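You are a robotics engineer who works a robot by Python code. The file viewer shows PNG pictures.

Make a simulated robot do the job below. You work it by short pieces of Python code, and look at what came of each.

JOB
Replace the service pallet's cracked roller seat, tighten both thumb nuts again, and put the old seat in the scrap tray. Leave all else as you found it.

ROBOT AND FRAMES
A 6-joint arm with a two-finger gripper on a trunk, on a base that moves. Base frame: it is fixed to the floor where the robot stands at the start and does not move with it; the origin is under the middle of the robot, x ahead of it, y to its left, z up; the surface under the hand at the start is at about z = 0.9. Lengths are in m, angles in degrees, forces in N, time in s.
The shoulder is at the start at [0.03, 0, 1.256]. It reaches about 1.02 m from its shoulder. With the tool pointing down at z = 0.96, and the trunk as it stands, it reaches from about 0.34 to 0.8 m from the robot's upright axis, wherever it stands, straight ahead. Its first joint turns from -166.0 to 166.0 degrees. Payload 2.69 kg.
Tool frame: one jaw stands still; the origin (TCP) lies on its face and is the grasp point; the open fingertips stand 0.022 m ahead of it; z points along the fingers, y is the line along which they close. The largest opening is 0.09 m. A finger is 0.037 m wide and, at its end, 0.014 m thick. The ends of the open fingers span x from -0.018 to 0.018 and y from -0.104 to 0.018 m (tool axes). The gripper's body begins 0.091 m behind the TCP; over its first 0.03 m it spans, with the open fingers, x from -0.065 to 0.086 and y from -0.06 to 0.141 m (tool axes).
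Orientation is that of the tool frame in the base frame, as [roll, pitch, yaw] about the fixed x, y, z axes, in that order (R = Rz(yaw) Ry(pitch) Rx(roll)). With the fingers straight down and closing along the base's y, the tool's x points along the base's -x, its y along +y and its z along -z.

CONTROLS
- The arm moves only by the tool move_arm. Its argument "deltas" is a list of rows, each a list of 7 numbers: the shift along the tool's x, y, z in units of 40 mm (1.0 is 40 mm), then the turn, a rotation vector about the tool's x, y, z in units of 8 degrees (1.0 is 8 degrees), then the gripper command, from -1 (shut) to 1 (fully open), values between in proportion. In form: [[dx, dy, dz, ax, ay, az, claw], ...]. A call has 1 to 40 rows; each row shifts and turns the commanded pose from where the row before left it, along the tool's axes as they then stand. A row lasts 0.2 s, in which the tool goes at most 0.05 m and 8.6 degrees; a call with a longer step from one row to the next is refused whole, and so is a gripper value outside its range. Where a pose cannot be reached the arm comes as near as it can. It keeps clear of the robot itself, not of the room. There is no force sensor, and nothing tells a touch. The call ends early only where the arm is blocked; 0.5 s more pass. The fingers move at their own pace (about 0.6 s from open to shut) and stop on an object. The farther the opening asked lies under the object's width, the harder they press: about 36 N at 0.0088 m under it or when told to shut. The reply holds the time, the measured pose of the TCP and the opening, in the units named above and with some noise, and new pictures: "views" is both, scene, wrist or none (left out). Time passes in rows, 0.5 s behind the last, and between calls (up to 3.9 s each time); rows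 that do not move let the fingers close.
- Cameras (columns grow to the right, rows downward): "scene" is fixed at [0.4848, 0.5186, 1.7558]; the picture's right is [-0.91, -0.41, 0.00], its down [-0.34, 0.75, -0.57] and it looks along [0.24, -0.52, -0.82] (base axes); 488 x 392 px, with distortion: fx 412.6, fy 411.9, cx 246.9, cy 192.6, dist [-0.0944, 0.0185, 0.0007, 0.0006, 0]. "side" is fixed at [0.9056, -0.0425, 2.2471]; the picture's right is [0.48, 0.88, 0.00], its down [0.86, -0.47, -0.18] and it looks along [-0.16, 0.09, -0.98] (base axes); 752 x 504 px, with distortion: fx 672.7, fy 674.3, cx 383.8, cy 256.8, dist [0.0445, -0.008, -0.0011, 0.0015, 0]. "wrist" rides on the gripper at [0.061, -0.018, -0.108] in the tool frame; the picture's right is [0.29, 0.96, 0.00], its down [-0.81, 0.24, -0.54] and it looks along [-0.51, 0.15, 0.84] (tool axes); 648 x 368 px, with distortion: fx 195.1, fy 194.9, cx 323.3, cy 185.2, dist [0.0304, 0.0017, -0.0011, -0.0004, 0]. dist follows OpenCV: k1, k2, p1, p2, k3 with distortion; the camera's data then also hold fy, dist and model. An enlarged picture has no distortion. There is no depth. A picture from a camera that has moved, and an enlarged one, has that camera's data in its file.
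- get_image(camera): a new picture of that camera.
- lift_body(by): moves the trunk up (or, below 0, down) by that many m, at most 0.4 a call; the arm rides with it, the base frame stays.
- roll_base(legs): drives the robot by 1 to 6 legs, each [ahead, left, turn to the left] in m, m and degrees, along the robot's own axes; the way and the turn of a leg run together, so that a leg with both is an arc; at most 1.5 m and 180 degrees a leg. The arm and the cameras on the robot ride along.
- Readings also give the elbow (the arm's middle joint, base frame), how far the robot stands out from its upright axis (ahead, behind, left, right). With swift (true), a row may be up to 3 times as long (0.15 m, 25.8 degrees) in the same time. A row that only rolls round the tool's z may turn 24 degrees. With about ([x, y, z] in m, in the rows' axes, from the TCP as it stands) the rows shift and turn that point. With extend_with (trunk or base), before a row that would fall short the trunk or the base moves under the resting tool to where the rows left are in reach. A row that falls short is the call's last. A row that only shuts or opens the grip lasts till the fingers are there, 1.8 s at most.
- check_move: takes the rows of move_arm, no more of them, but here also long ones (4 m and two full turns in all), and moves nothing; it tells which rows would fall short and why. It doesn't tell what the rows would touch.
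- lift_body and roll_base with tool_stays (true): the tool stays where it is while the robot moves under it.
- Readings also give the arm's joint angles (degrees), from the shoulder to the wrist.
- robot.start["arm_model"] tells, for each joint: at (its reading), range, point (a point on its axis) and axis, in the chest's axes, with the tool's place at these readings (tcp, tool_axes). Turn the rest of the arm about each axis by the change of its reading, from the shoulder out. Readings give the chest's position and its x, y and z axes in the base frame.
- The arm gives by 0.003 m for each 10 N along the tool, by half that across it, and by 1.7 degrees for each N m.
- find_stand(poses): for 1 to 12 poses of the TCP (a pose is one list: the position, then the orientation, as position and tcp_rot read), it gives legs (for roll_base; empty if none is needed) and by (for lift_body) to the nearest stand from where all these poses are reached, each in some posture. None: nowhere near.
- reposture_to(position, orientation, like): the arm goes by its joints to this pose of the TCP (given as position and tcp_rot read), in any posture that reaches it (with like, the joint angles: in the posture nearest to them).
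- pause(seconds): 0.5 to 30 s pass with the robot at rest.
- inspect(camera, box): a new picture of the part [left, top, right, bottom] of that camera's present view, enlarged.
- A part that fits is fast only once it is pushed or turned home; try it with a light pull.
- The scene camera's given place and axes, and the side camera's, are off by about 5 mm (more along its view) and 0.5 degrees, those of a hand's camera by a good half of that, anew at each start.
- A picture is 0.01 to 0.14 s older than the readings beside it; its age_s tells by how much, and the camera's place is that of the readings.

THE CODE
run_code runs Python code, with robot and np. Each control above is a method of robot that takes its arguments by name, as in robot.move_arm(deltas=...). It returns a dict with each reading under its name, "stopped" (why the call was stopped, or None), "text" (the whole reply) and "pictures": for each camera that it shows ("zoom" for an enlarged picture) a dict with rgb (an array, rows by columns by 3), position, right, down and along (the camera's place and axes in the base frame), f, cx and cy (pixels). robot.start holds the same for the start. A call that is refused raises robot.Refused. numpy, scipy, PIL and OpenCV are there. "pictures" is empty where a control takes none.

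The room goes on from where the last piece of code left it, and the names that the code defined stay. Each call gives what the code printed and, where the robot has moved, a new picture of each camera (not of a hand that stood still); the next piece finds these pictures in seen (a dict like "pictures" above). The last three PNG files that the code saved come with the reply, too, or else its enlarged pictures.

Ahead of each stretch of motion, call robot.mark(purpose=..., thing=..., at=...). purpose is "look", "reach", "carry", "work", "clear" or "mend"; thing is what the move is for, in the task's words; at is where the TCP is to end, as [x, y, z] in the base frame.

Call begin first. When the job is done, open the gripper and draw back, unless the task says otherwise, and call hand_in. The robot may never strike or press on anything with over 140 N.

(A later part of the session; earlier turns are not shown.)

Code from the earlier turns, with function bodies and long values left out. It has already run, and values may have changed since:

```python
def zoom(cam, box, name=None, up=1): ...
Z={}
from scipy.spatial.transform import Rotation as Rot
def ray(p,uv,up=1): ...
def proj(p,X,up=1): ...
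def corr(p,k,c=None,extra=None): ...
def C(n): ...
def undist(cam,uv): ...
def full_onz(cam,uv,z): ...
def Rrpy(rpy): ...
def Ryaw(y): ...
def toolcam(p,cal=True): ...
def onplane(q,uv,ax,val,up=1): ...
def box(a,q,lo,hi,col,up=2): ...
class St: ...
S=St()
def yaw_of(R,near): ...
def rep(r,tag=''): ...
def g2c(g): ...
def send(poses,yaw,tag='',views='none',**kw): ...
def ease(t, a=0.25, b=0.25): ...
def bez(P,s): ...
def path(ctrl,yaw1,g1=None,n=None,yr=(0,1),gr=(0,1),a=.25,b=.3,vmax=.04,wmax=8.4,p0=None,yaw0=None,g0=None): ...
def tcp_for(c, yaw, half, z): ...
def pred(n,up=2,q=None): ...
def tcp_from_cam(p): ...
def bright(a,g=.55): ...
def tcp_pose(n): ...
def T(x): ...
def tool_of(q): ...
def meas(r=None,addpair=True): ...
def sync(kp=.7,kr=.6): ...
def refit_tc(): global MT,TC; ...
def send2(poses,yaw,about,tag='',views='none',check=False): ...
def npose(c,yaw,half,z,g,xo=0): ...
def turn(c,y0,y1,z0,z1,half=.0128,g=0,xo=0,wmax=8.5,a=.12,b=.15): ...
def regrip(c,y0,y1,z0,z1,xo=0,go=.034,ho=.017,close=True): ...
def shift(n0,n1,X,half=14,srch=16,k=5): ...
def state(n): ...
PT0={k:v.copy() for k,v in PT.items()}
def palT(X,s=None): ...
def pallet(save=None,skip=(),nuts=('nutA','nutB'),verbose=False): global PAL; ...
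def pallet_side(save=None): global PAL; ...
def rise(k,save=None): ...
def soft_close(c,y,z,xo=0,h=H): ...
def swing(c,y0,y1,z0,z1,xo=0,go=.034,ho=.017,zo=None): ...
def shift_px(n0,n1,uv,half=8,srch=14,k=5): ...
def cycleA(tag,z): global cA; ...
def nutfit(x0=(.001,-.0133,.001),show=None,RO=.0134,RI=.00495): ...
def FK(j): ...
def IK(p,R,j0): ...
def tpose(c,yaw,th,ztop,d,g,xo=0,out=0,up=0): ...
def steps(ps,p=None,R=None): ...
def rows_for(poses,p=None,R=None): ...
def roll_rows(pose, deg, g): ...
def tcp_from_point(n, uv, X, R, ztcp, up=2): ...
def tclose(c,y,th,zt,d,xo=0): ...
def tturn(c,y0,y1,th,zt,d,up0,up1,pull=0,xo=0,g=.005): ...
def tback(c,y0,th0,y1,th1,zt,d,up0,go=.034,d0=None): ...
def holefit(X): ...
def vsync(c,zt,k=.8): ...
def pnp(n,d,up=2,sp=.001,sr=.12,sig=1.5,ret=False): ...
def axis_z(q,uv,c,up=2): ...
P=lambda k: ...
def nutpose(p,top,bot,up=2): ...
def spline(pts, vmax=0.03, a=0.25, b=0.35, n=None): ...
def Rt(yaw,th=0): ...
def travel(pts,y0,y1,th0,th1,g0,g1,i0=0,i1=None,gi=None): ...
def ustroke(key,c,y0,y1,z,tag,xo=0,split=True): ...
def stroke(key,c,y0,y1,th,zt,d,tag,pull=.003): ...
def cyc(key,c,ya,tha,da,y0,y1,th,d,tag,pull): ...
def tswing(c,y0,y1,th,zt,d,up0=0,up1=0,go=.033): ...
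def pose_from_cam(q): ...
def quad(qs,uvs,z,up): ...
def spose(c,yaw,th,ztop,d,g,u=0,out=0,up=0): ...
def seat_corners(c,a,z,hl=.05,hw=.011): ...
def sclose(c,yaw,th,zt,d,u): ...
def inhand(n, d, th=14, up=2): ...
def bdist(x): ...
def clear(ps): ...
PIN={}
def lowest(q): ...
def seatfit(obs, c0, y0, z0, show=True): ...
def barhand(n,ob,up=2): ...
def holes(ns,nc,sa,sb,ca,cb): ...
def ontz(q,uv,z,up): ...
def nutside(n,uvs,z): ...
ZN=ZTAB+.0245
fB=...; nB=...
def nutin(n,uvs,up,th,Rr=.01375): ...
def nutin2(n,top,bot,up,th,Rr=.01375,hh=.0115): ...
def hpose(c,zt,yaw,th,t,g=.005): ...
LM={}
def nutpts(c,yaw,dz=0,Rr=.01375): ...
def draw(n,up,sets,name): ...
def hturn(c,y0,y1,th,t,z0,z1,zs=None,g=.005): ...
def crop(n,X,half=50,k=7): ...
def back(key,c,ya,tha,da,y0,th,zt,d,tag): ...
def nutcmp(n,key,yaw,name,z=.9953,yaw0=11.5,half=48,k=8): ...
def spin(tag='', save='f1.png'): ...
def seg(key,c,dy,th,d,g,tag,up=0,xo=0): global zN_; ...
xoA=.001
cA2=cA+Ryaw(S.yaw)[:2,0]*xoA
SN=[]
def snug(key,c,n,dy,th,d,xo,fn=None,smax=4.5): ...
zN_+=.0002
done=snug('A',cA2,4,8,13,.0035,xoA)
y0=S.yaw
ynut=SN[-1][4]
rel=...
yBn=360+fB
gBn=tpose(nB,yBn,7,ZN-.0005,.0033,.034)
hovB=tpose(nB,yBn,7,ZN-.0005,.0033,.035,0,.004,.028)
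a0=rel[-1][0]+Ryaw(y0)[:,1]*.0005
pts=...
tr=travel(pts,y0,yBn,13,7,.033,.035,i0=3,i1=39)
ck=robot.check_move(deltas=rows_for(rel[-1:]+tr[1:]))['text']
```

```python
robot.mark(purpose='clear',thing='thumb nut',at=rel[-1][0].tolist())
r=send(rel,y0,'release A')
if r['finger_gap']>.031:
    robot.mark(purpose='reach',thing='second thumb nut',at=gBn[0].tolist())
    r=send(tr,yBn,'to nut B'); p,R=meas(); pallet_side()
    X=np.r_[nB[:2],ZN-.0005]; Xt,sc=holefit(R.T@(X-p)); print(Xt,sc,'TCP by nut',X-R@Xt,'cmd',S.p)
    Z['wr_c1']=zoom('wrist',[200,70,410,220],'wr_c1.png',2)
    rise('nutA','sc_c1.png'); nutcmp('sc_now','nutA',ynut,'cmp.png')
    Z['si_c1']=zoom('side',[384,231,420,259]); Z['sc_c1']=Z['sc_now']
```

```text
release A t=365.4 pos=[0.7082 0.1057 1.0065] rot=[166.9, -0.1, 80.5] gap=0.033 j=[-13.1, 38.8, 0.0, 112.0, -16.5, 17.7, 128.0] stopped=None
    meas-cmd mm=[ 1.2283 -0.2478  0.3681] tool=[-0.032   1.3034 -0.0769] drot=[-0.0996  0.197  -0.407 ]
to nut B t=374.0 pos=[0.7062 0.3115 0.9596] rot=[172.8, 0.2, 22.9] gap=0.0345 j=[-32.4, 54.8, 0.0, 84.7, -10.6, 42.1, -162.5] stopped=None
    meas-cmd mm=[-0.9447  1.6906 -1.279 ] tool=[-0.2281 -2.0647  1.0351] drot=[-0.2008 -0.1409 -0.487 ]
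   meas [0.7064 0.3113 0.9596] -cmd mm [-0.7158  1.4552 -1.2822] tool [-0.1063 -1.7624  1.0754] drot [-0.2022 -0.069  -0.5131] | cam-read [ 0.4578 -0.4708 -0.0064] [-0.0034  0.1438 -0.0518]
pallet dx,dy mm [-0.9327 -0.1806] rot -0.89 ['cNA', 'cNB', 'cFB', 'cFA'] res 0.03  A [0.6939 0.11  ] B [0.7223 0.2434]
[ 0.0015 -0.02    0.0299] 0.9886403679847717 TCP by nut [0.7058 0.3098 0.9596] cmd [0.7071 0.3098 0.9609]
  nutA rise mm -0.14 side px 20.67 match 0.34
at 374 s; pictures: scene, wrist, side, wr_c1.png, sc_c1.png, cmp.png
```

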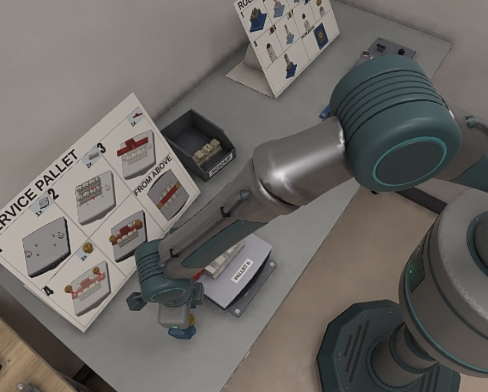

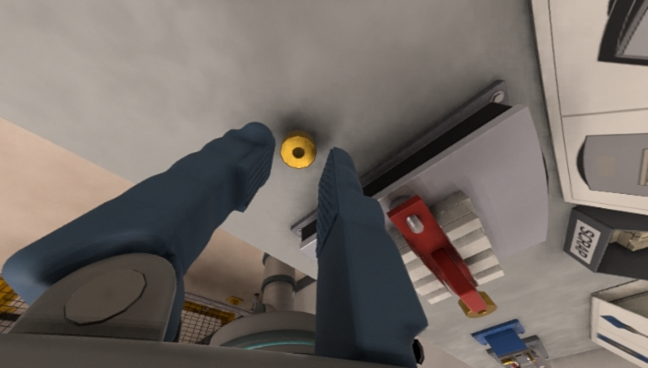

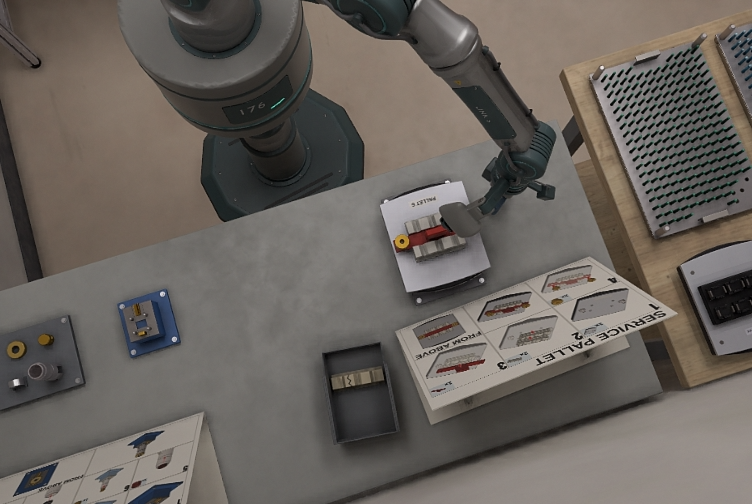

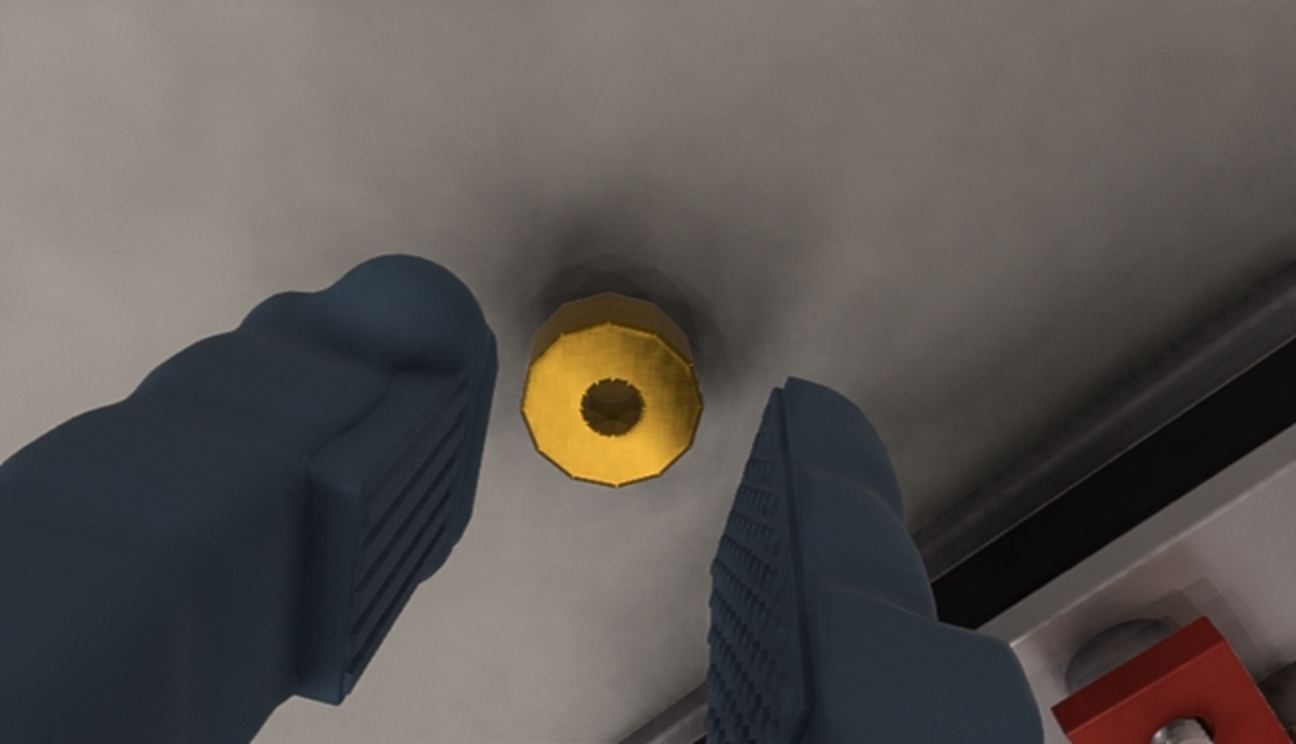

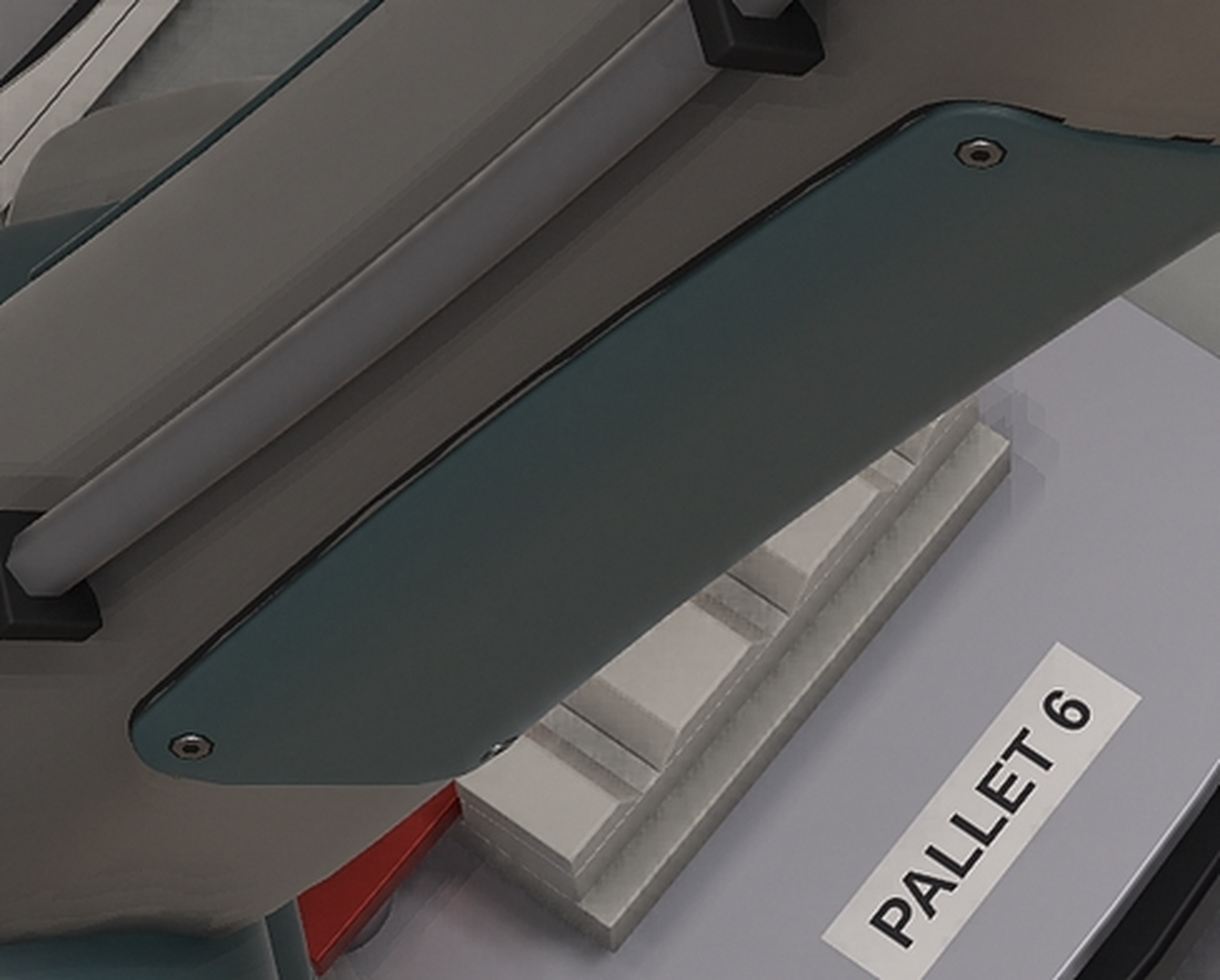

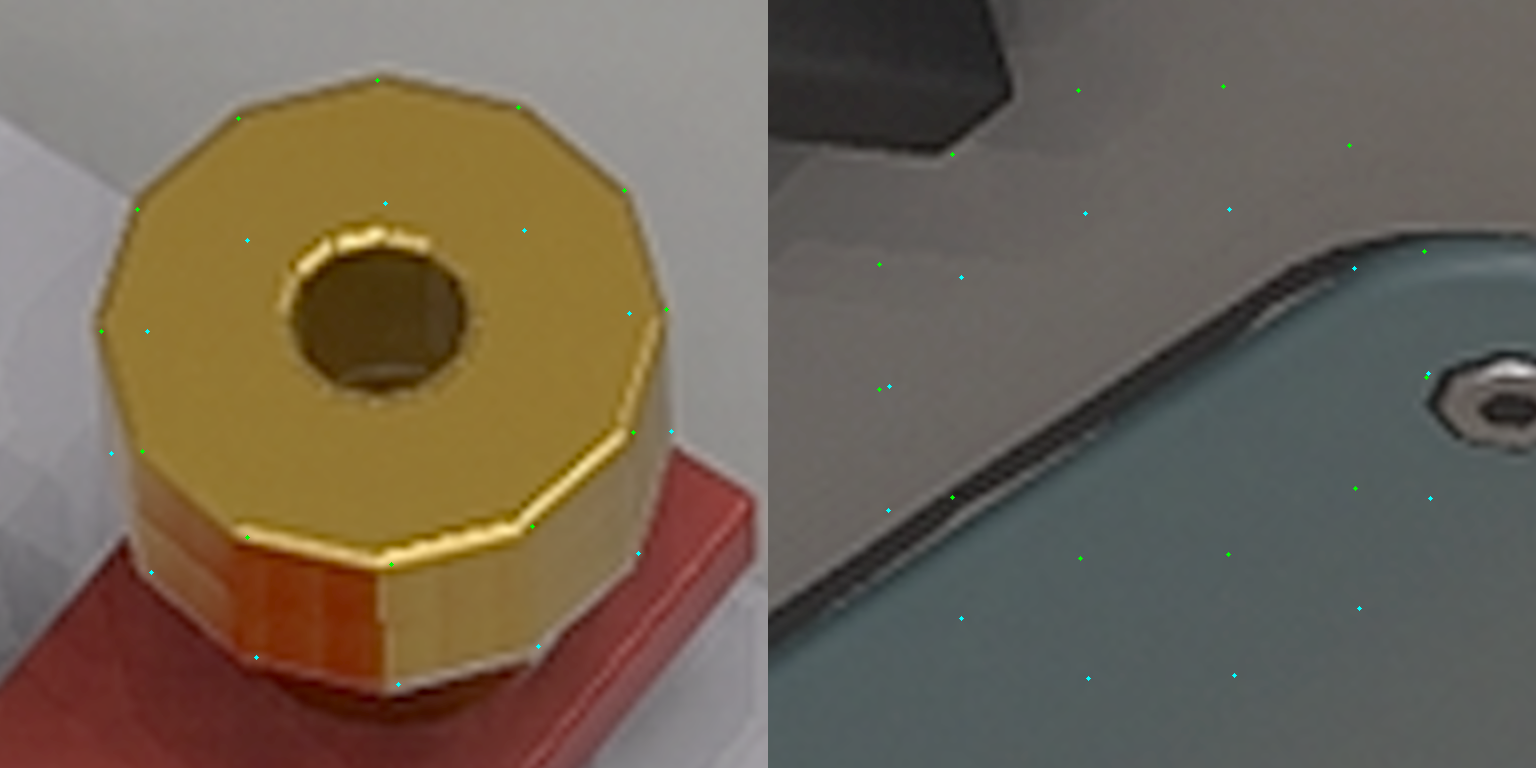

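```python
draw('si_c1',2,[(nutpts(np.r_[palT(PT0['nutA'])[:2],.995],ynut),(0,255,0))],'si_c1_d.png')
ZN2=ZN-.0005
pv=X-R@Xt; S.p=np.r_[(.75*pv+.25*p)[:2],.3*S.p[2]+.7*p[2]]
ps=[tpose(nB,yBn,7,ZN2,.0033,g,0,o,up) for g,o,up in((.035,.004,.022),(.035,.004,.014),(.0345,.0035,.006),(.034,.003,.0018),(.034,.0025,.0003))]
r=send(ps,yBn,'around nut B'); vsync(nB,ZN2)
cN_=nB; zN_=ZN2; spin('B open')
```

```text
around nut B t=375.3 pos=[0.7067 0.3101 0.9314] rot=[172.8, 0.2, 22.8] gap=0.0345 j=[-32.4, 57.6, 0.0, 83.8, -11.0, 40.3, -161.9] stopped=None
    meas-cmd mm=[ 0.1277 -1.0959 -1.779 ] tool=[-0.3002  0.837   1.8951] drot=[-0.2006 -0.1532 -0.3878]
   meas [0.7067 0.3109 0.9322] -cmd mm [ 0.0974 -0.2713 -0.9971] tool [-0.0135  0.1642  1.0248] drot [-0.1732 -0.1724 -0.4404] | cam-read [-0.0606  1.6493  1.5638] [ 0.0548 -0.0379 -0.1053]
   by nut picture: -cmd mm [ 0.0631 -1.43   -0.698 ] score 0.98
   B open nut against jaws -0.0 deg, offset mm [ 0.4435 -0.4366 -0.1931], fit 0.99
at 375 s; pictures: scene, wrist, side, si_c1_d.png, f1.png
```

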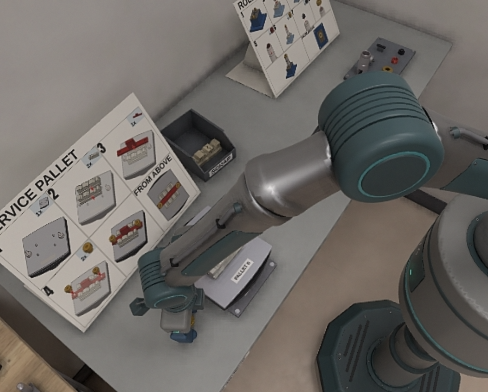

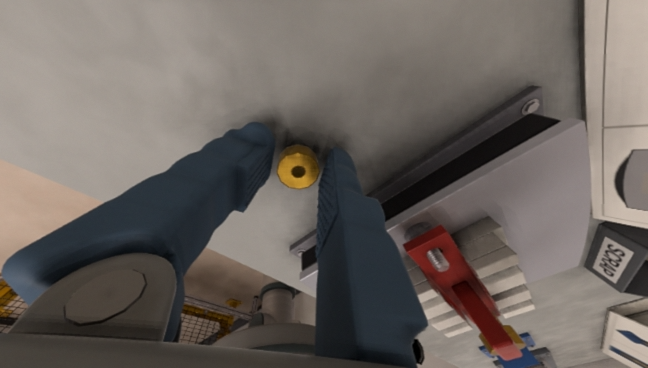

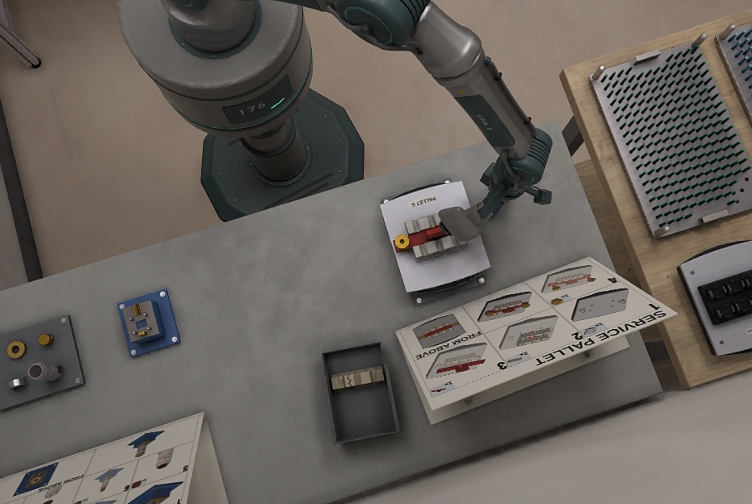

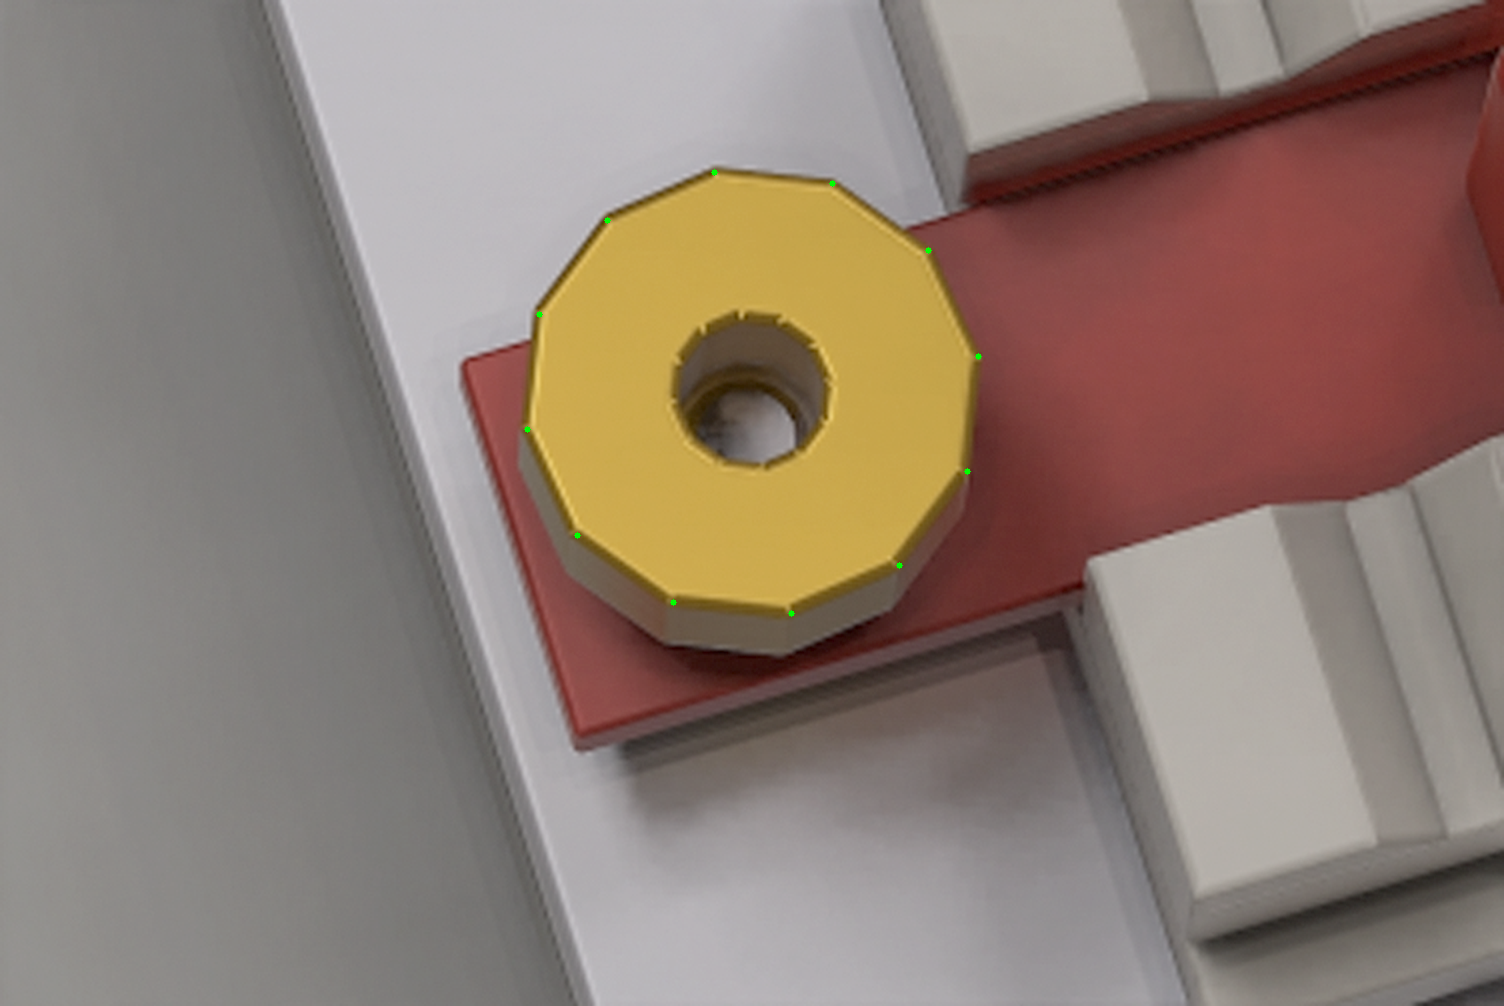

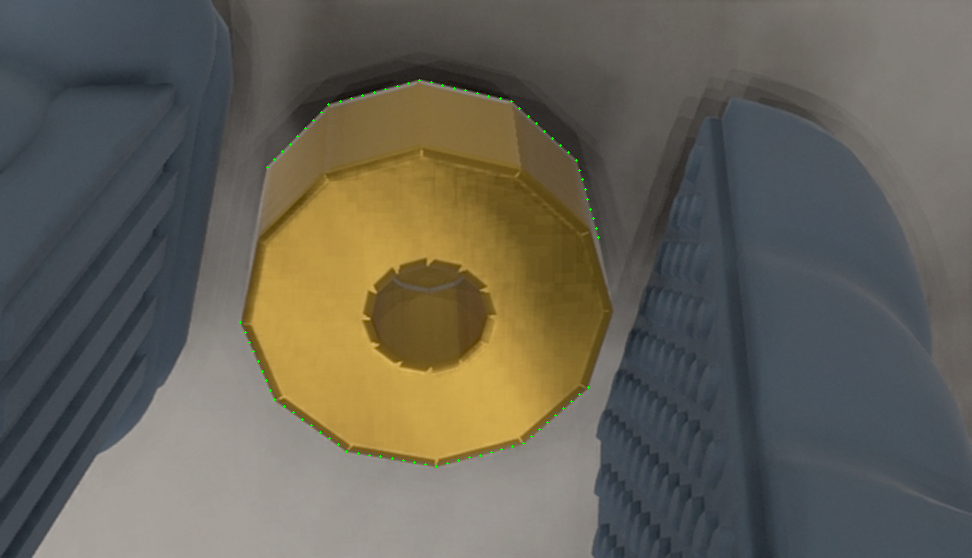

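```python
ps=tclose(nB,yBn,7,ZN2,.0033)
r=send(ps,yBn,'grip nut B'); p,R=meas()
Z['wr_c3']=zoom('wrist',[265,135,345,200],'wr_c3.png',2)
```

```text
grip nut B t=377.2 pos=[0.7067 0.315  0.9336] rot=[172.7, 0.1, 22.8] gap=0.0263 j=[-32.7, 57.6, 0.0, 83.8, -11.1, 40.2, -161.5] stopped=None
    meas-cmd mm=[1.0818 1.4933 0.721 ] tool=[ 1.5698 -0.8724 -0.8335] drot=[-0.3003 -0.0537 -0.3755]
   meas [0.7064 0.3149 0.9334] -cmd mm [0.7446 1.3507 0.5569] tool [ 1.2037 -0.8892 -0.6703] drot [-0.2695 -0.0078 -0.4438] | cam-read [-0.6743 -0.2852 -0.3282] [ 0.0614  0.0923 -0.1363]
at 377 s; pictures: scene, wrist, side, wr_c3.png
```

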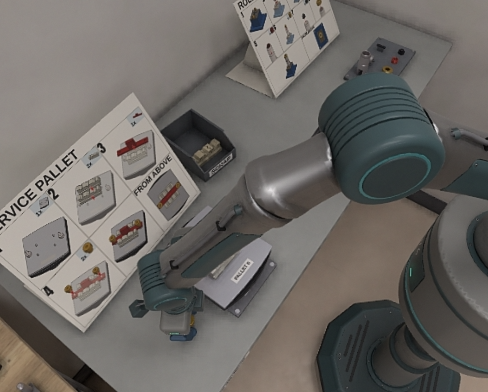

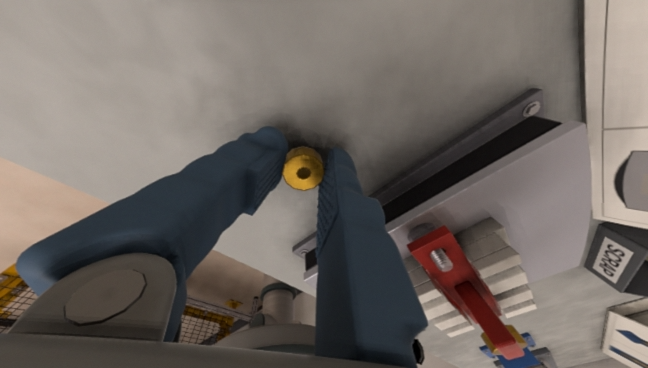

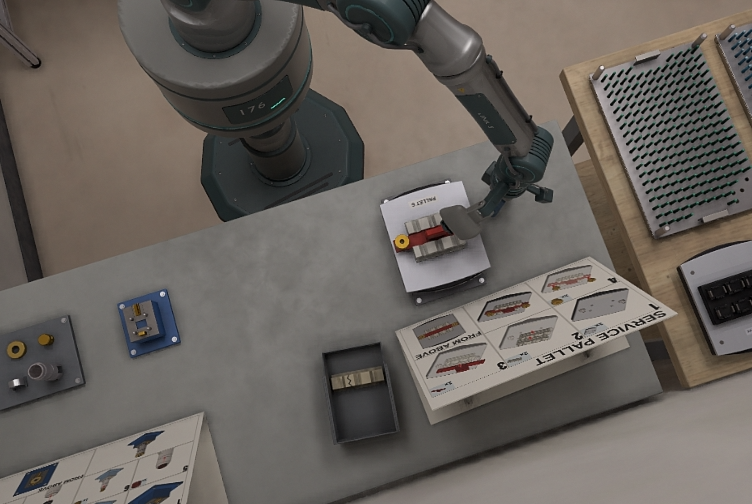

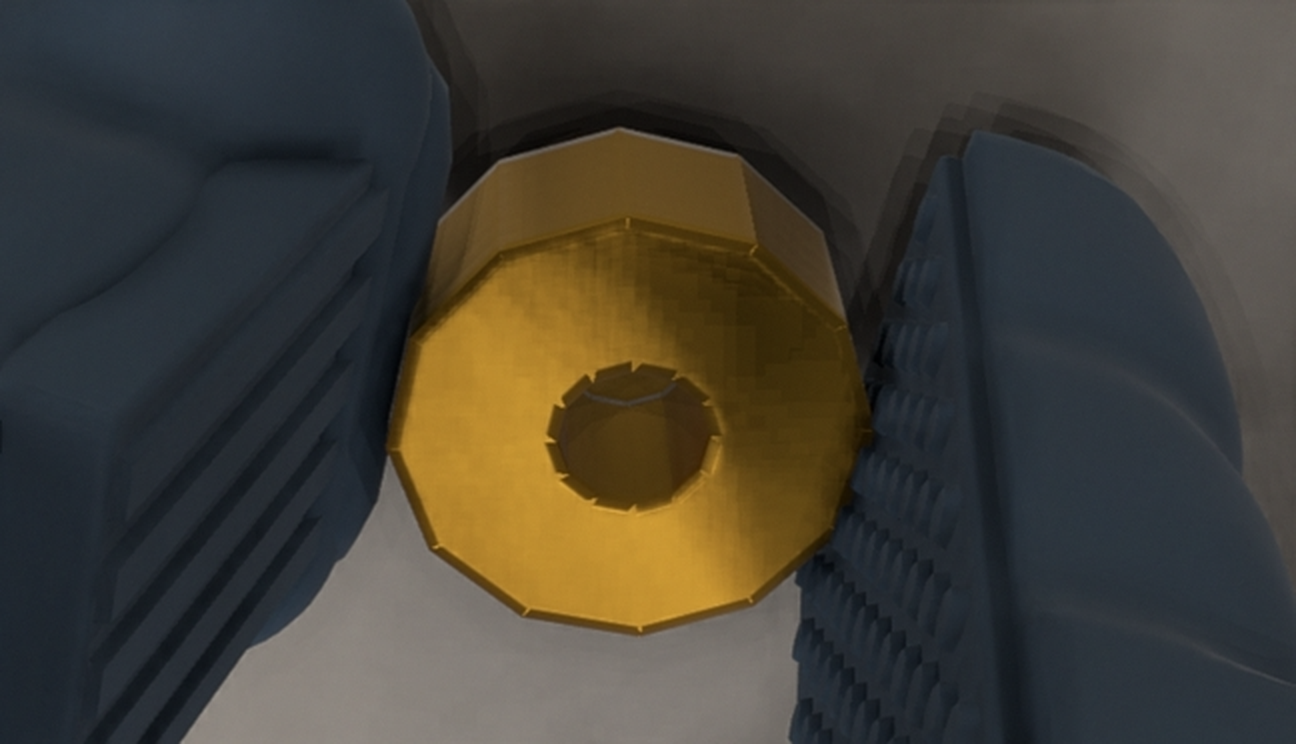

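```python
top=[(628,218),(756,246),(846,326),(836,531),(753,604),(640,635),(524,615),(432,549),(388,450),(412,337),(499,252)]
x1=nutin2('wr_c3',top,[(619,127),(738,155),(821,228),(498,161)],2,7.2); x2=nutin('wr_c3',top,2,7.6)
tB=(x1[:3]+2*x2[:3])/3; thB=7.4; cBn=palT(PT0['nutB'])[:2]; cBn=(cBn+PIN['studB'][:2])/2; print(tB,cBn)
hv=hpose(cBn,1.0105,yBn,thB,tB); fin=hpose(cBn,1.0008,yBn,thB,tB)
a0=S.p
pts=spline([a0,a0+[0,0,.05],a0+[0,0,.10],a0+[0,-.003,.125],hv[0]+[-.005,.025,.035],hv[0]+[0,0,.035],hv[0]+[0,0,.02],hv[0]],vmax=.026,a=.25,b=.45)
ps=travel(pts,yBn,yBn,7,thB,.005,.005)
for q in ps: print(np.round(q[0],4),'nut bottom',np.round(q[0]+q[1]@tB-[0,0,.0245],4))
print(steps(ps),clear(ps)); ck=robot.check_move(deltas=rows_for(ps))['text']; print(ck)
if 'every row' in ck:
    robot.mark(purpose='carry',thing='second thumb nut',at=[float(x) for x in fin[0]])
    r=send(ps,yBn,'nut B over stud'); p,R=meas()
    Z['wr_c4']=zoom('wrist',[200,40,500,270],'wr_c4.png',2)
    Z['sc_c4']=zoom('scene',[175,212,256,282],'sc_c4.png',2.5)
    Z['si_c4']=zoom('side',[380,195,505,279],'si_c4.png',2)
    q0=corr(Z['wr_c4'],'wrist')
    for k in LM: print(k,np.round(proj(q0,LM[k],2)[0]))
```

```text
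nut top in tool mm [  0.5195 -13.2078   3.025 ] spin 0.08478093775407913 tilt [7.9802 0.5839] rms 1.3197178939375844
nut top in tool mm [  0.1098 -13.1751   3.7051] spin 0.044212960042603555 tilt [ 7.4269 -0.206 ] rms 0.9052822241840458
[ 0.0002 -0.0132  0.0035] [0.7222 0.2436]
[0.7056 0.3135 0.937 ] nut bottom [0.701  0.3253 0.9075]
[0.7056 0.3135 0.9495] nut bottom [0.701  0.3253 0.9199]
[0.7057 0.3132 0.9702] nut bottom [0.7011 0.325  0.9407]
[0.7061 0.3114 0.9951] nut bottom [0.7015 0.3232 0.9655]
[0.7077 0.3054 1.0191] nut bottom [0.7031 0.3172 0.9895]
[0.7117 0.2905 1.0382] nut bottom [0.7071 0.3023 1.0086]
[0.7176 0.2683 1.0461] nut bottom [0.713  0.2801 1.0165]
[0.7228 0.2484 1.0444] nut bottom [0.7182 0.2602 1.0147]
[0.726  0.2355 1.0357] nut bottom [0.7214 0.2473 1.0061]
[0.7268 0.2321 1.0249] nut bottom [0.7222 0.2438 0.9952]
[0.7268 0.2318 1.018 ] nut bottom [0.7222 0.2436 0.9883]
[0.7268 0.2318 1.0156] nut bottom [0.7222 0.2436 0.986 ]
[(4.2, 0.0), (12.5, 0.0), (20.8, 0.0), (24.9, 0.0), (24.8, 0.0), (24.6, 0.0), (24.3, 0.0), (20.6, 0.0), (15.8, 0.0), (11.4, 0.0), (6.9, 0.0), (2.3, 0.0)] 0.10849850289546405
every row is in reach
nut B over stud t=380.0 pos=[0.7261 0.2337 1.0166] rot=[172.4, 0.1, 22.9] gap=0.0263 j=[-25.4, 47.1, 0.0, 90.2, -11.1, 43.4, -169.3] stopped=None
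    meas-cmd mm=[-0.7134  1.9075  0.9523] tool=[ 0.0686 -1.8958 -1.2065] drot=[-0.2004 -0.0383 -0.475 ]
   meas [0.7265 0.2336 1.0169] -cmd mm [-0.3593  1.7846  1.2213] tool [ 0.3489 -1.6145 -1.4413] drot [-0.2108  0.0185 -0.4588] | cam-read [ 0.7081 -0.2458  0.5382] [-0.0213  0.1136  0.0325]
w_inA [772. 587.]
w_outA [832. 552.]
w_inB [591. 384.]
w_outB [664. 328.]
n_inA [704. 627.]
n_outA [651. 658.]
n_inB [509. 445.]
n_outB [448. 493.]
b_farA [800. 612.]
b_nearA [743. 645.]
b_nearB [429. 342.]
b_farB [504. 277.]
at 380 s; pictures: scene, wrist, side, wr_c4.png, sc_c4.png, si_c4.png
```

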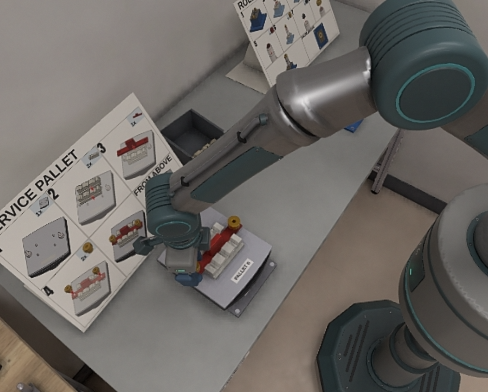

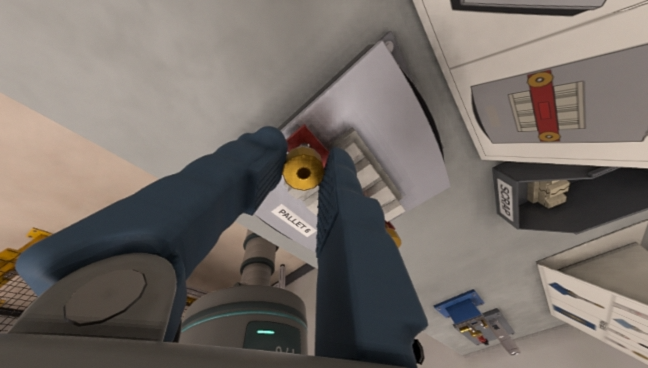

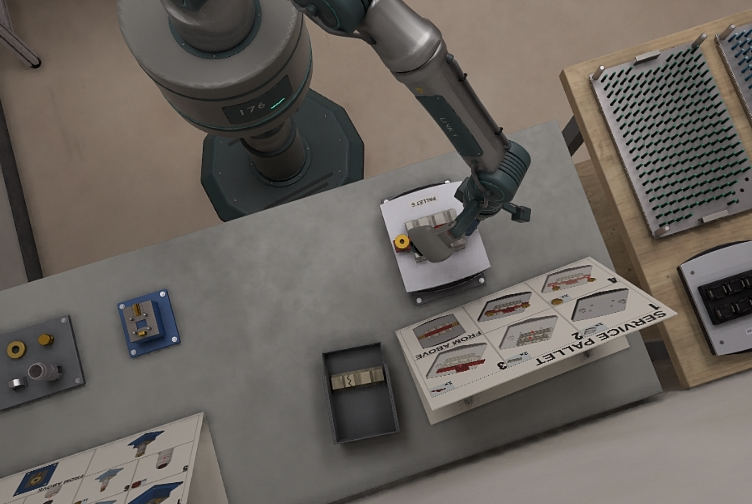

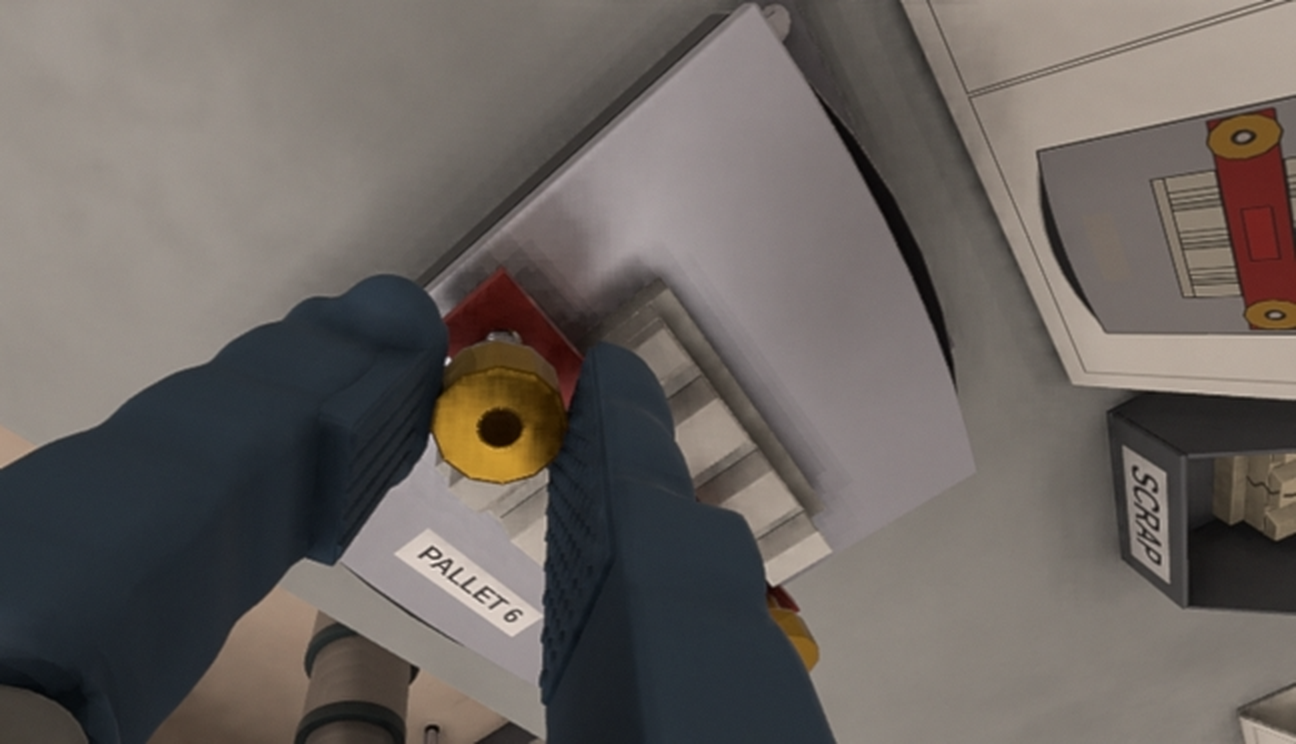

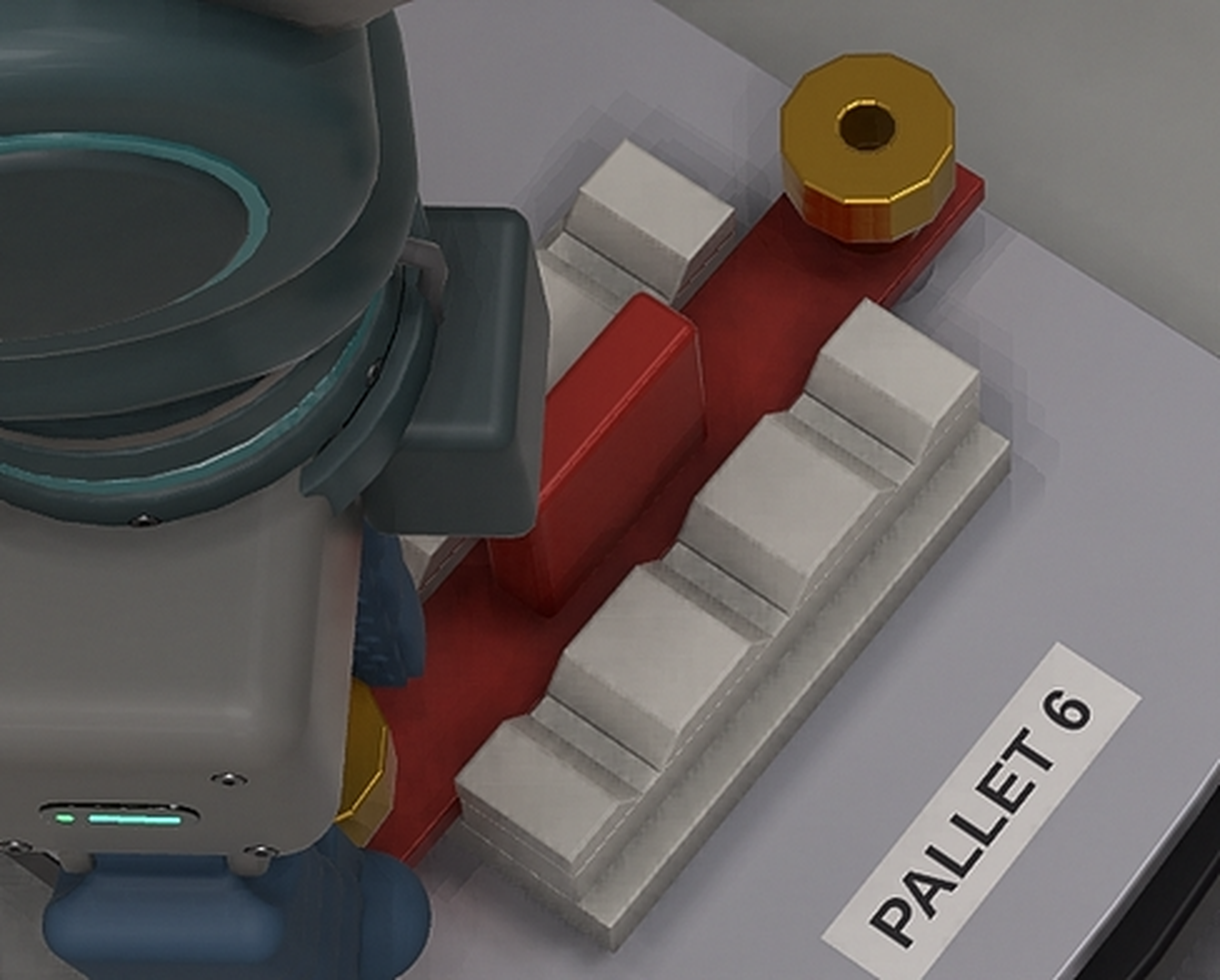

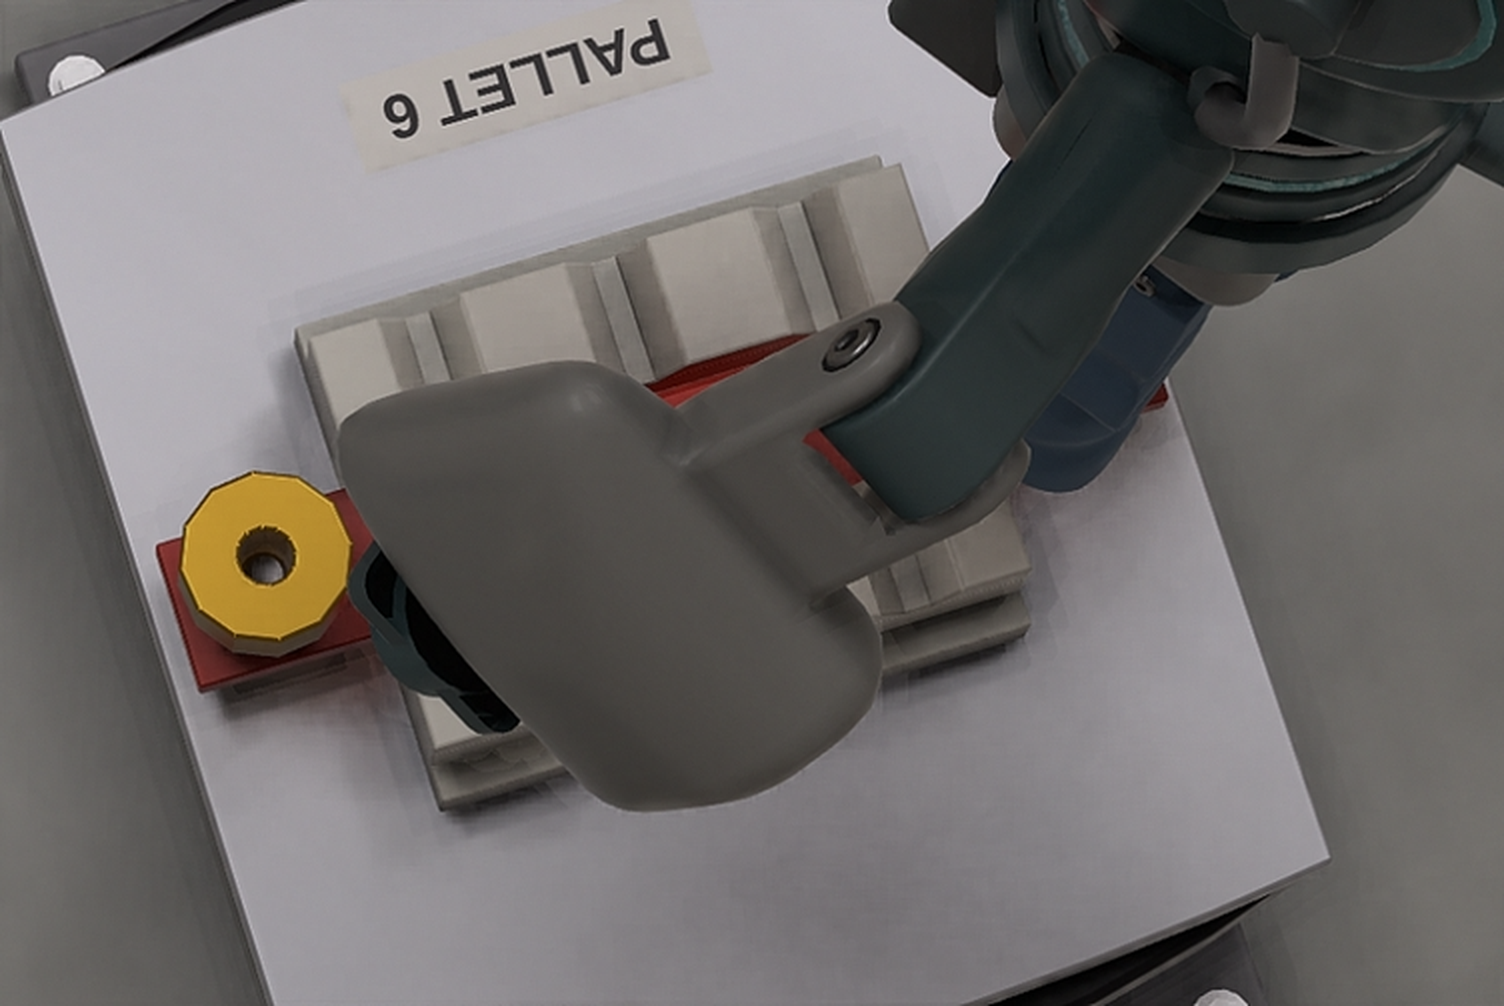

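```python
rise('nutA'); nutcmp('sc_now','nutA',ynut,'cmp.png')
q0=corr(Z['wr_c4'],'wrist')
for k in ('lab1','lab2','lab3','lab4','pal_farA'): print(k,np.round(proj(q0,P(k),2)[0]))
Z['wr_c5']=zoom('wrist',[280,100,380,200],'wr_c5.png',2)
q0=corr(Z['wr_c5'],'wrist'); print({k:np.round(proj(q0,LM[k],2)[0]) for k in ('w_outB','b_farB','n_outB')})
```

```text
nutA rise mm -0.14 side px 0.04 match 0.95
lab1 [512. 639.]
lab2 [544. 618.]
lab3 [395. 556.]
lab4 [428. 530.]
pal_farA [976. 474.]
{'w_outB': array([823., 315.]), 'b_farB': array([458., 198.]), 'n_outB': array([331., 690.])}
at 380 s; pictures: cmp.png, wr_c5.png
```

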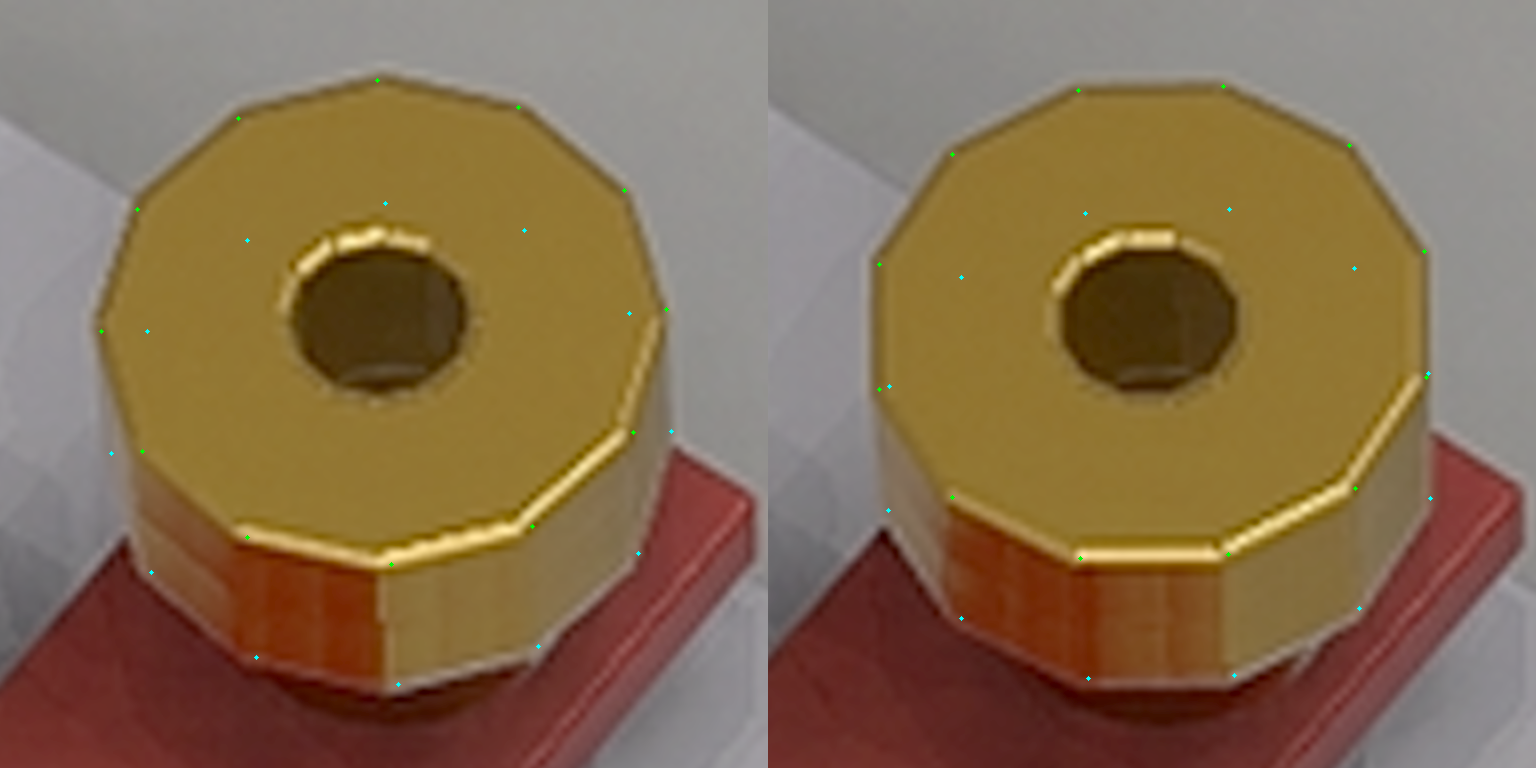

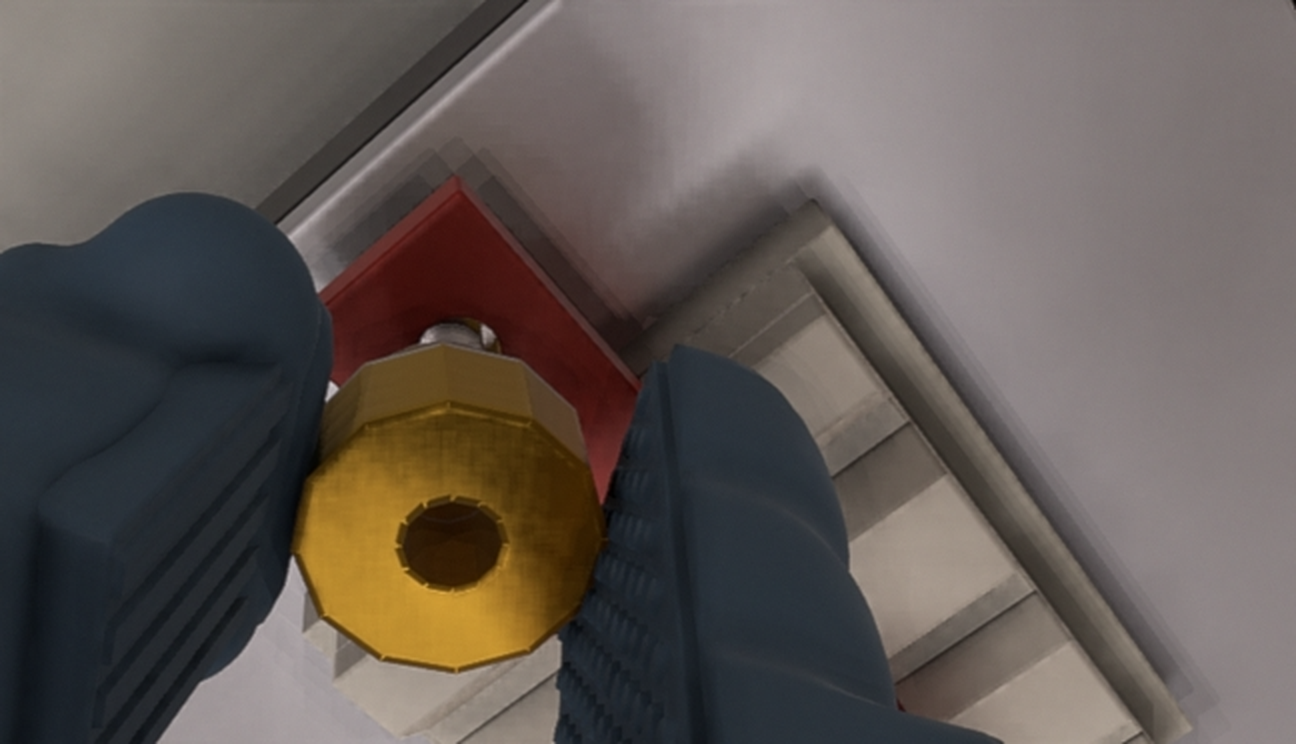

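```python
def conv(a,b,uv,up=2):
    o,d=ray(toolcam(Z[a],False),uv,up); return tuple(proj(toolcam(Z[b],False),o+d*.15,up)[0])
pts=[(LM['b_farB'],conv('wr_c5','wr_c4',(460,192))),(LM['w_outB'],conv('wr_c5','wr_c4',(829,314))),(LM['w_outA'],(832,551)),(LM['w_inA'],(772,586)),(P('lab3'),(394,554)),(P('lab4'),(431,528)),(P('lab1'),(514,638))]
print([np.round(x[1],1) for x in pts])
qW,xW=pnp('wr_c4',pts,sp=.003,sr=.15,ret=True)
pc,Rc=pose_from_cam(qW); e=pc+Rc@tB-np.r_[cBn,.981]; print(e*1000,'by reading',(p+R@tB-np.r_[cBn,.981])*1000)
Z['sc_c5']=zoom('scene',[180,252,220,287])
cn=pc+Rc@tB; cn[2]-=.001
draw('sc_c5',2,[(nutpts(cn,S.yaw+.4),(0,255,0)),(nutpts(cn,S.yaw+.4,.0115),(0,255,255))],'sc_c5_d.png')
```

```text
[array([504.6, 274.1]), array([666.3, 327.6]), array([832, 551]), array([772, 586]), array([394, 554]), array([431, 528]), array([514, 638])]
wr_c4 pose fix mm [-0.461   0.1574  0.2014] [0.0157 0.039  0.0537] res px [ 0.9  0.9 -1.1 -1.   0.6 -0.3  0.9 -0.3  2.1  0.4 -2.   0.9 -1.7 -0.6]
[-0.5832  1.7483 31.1653] by reading [-0.4491  1.7286 30.6748]
at 380 s; pictures: sc_c5_d.png
```

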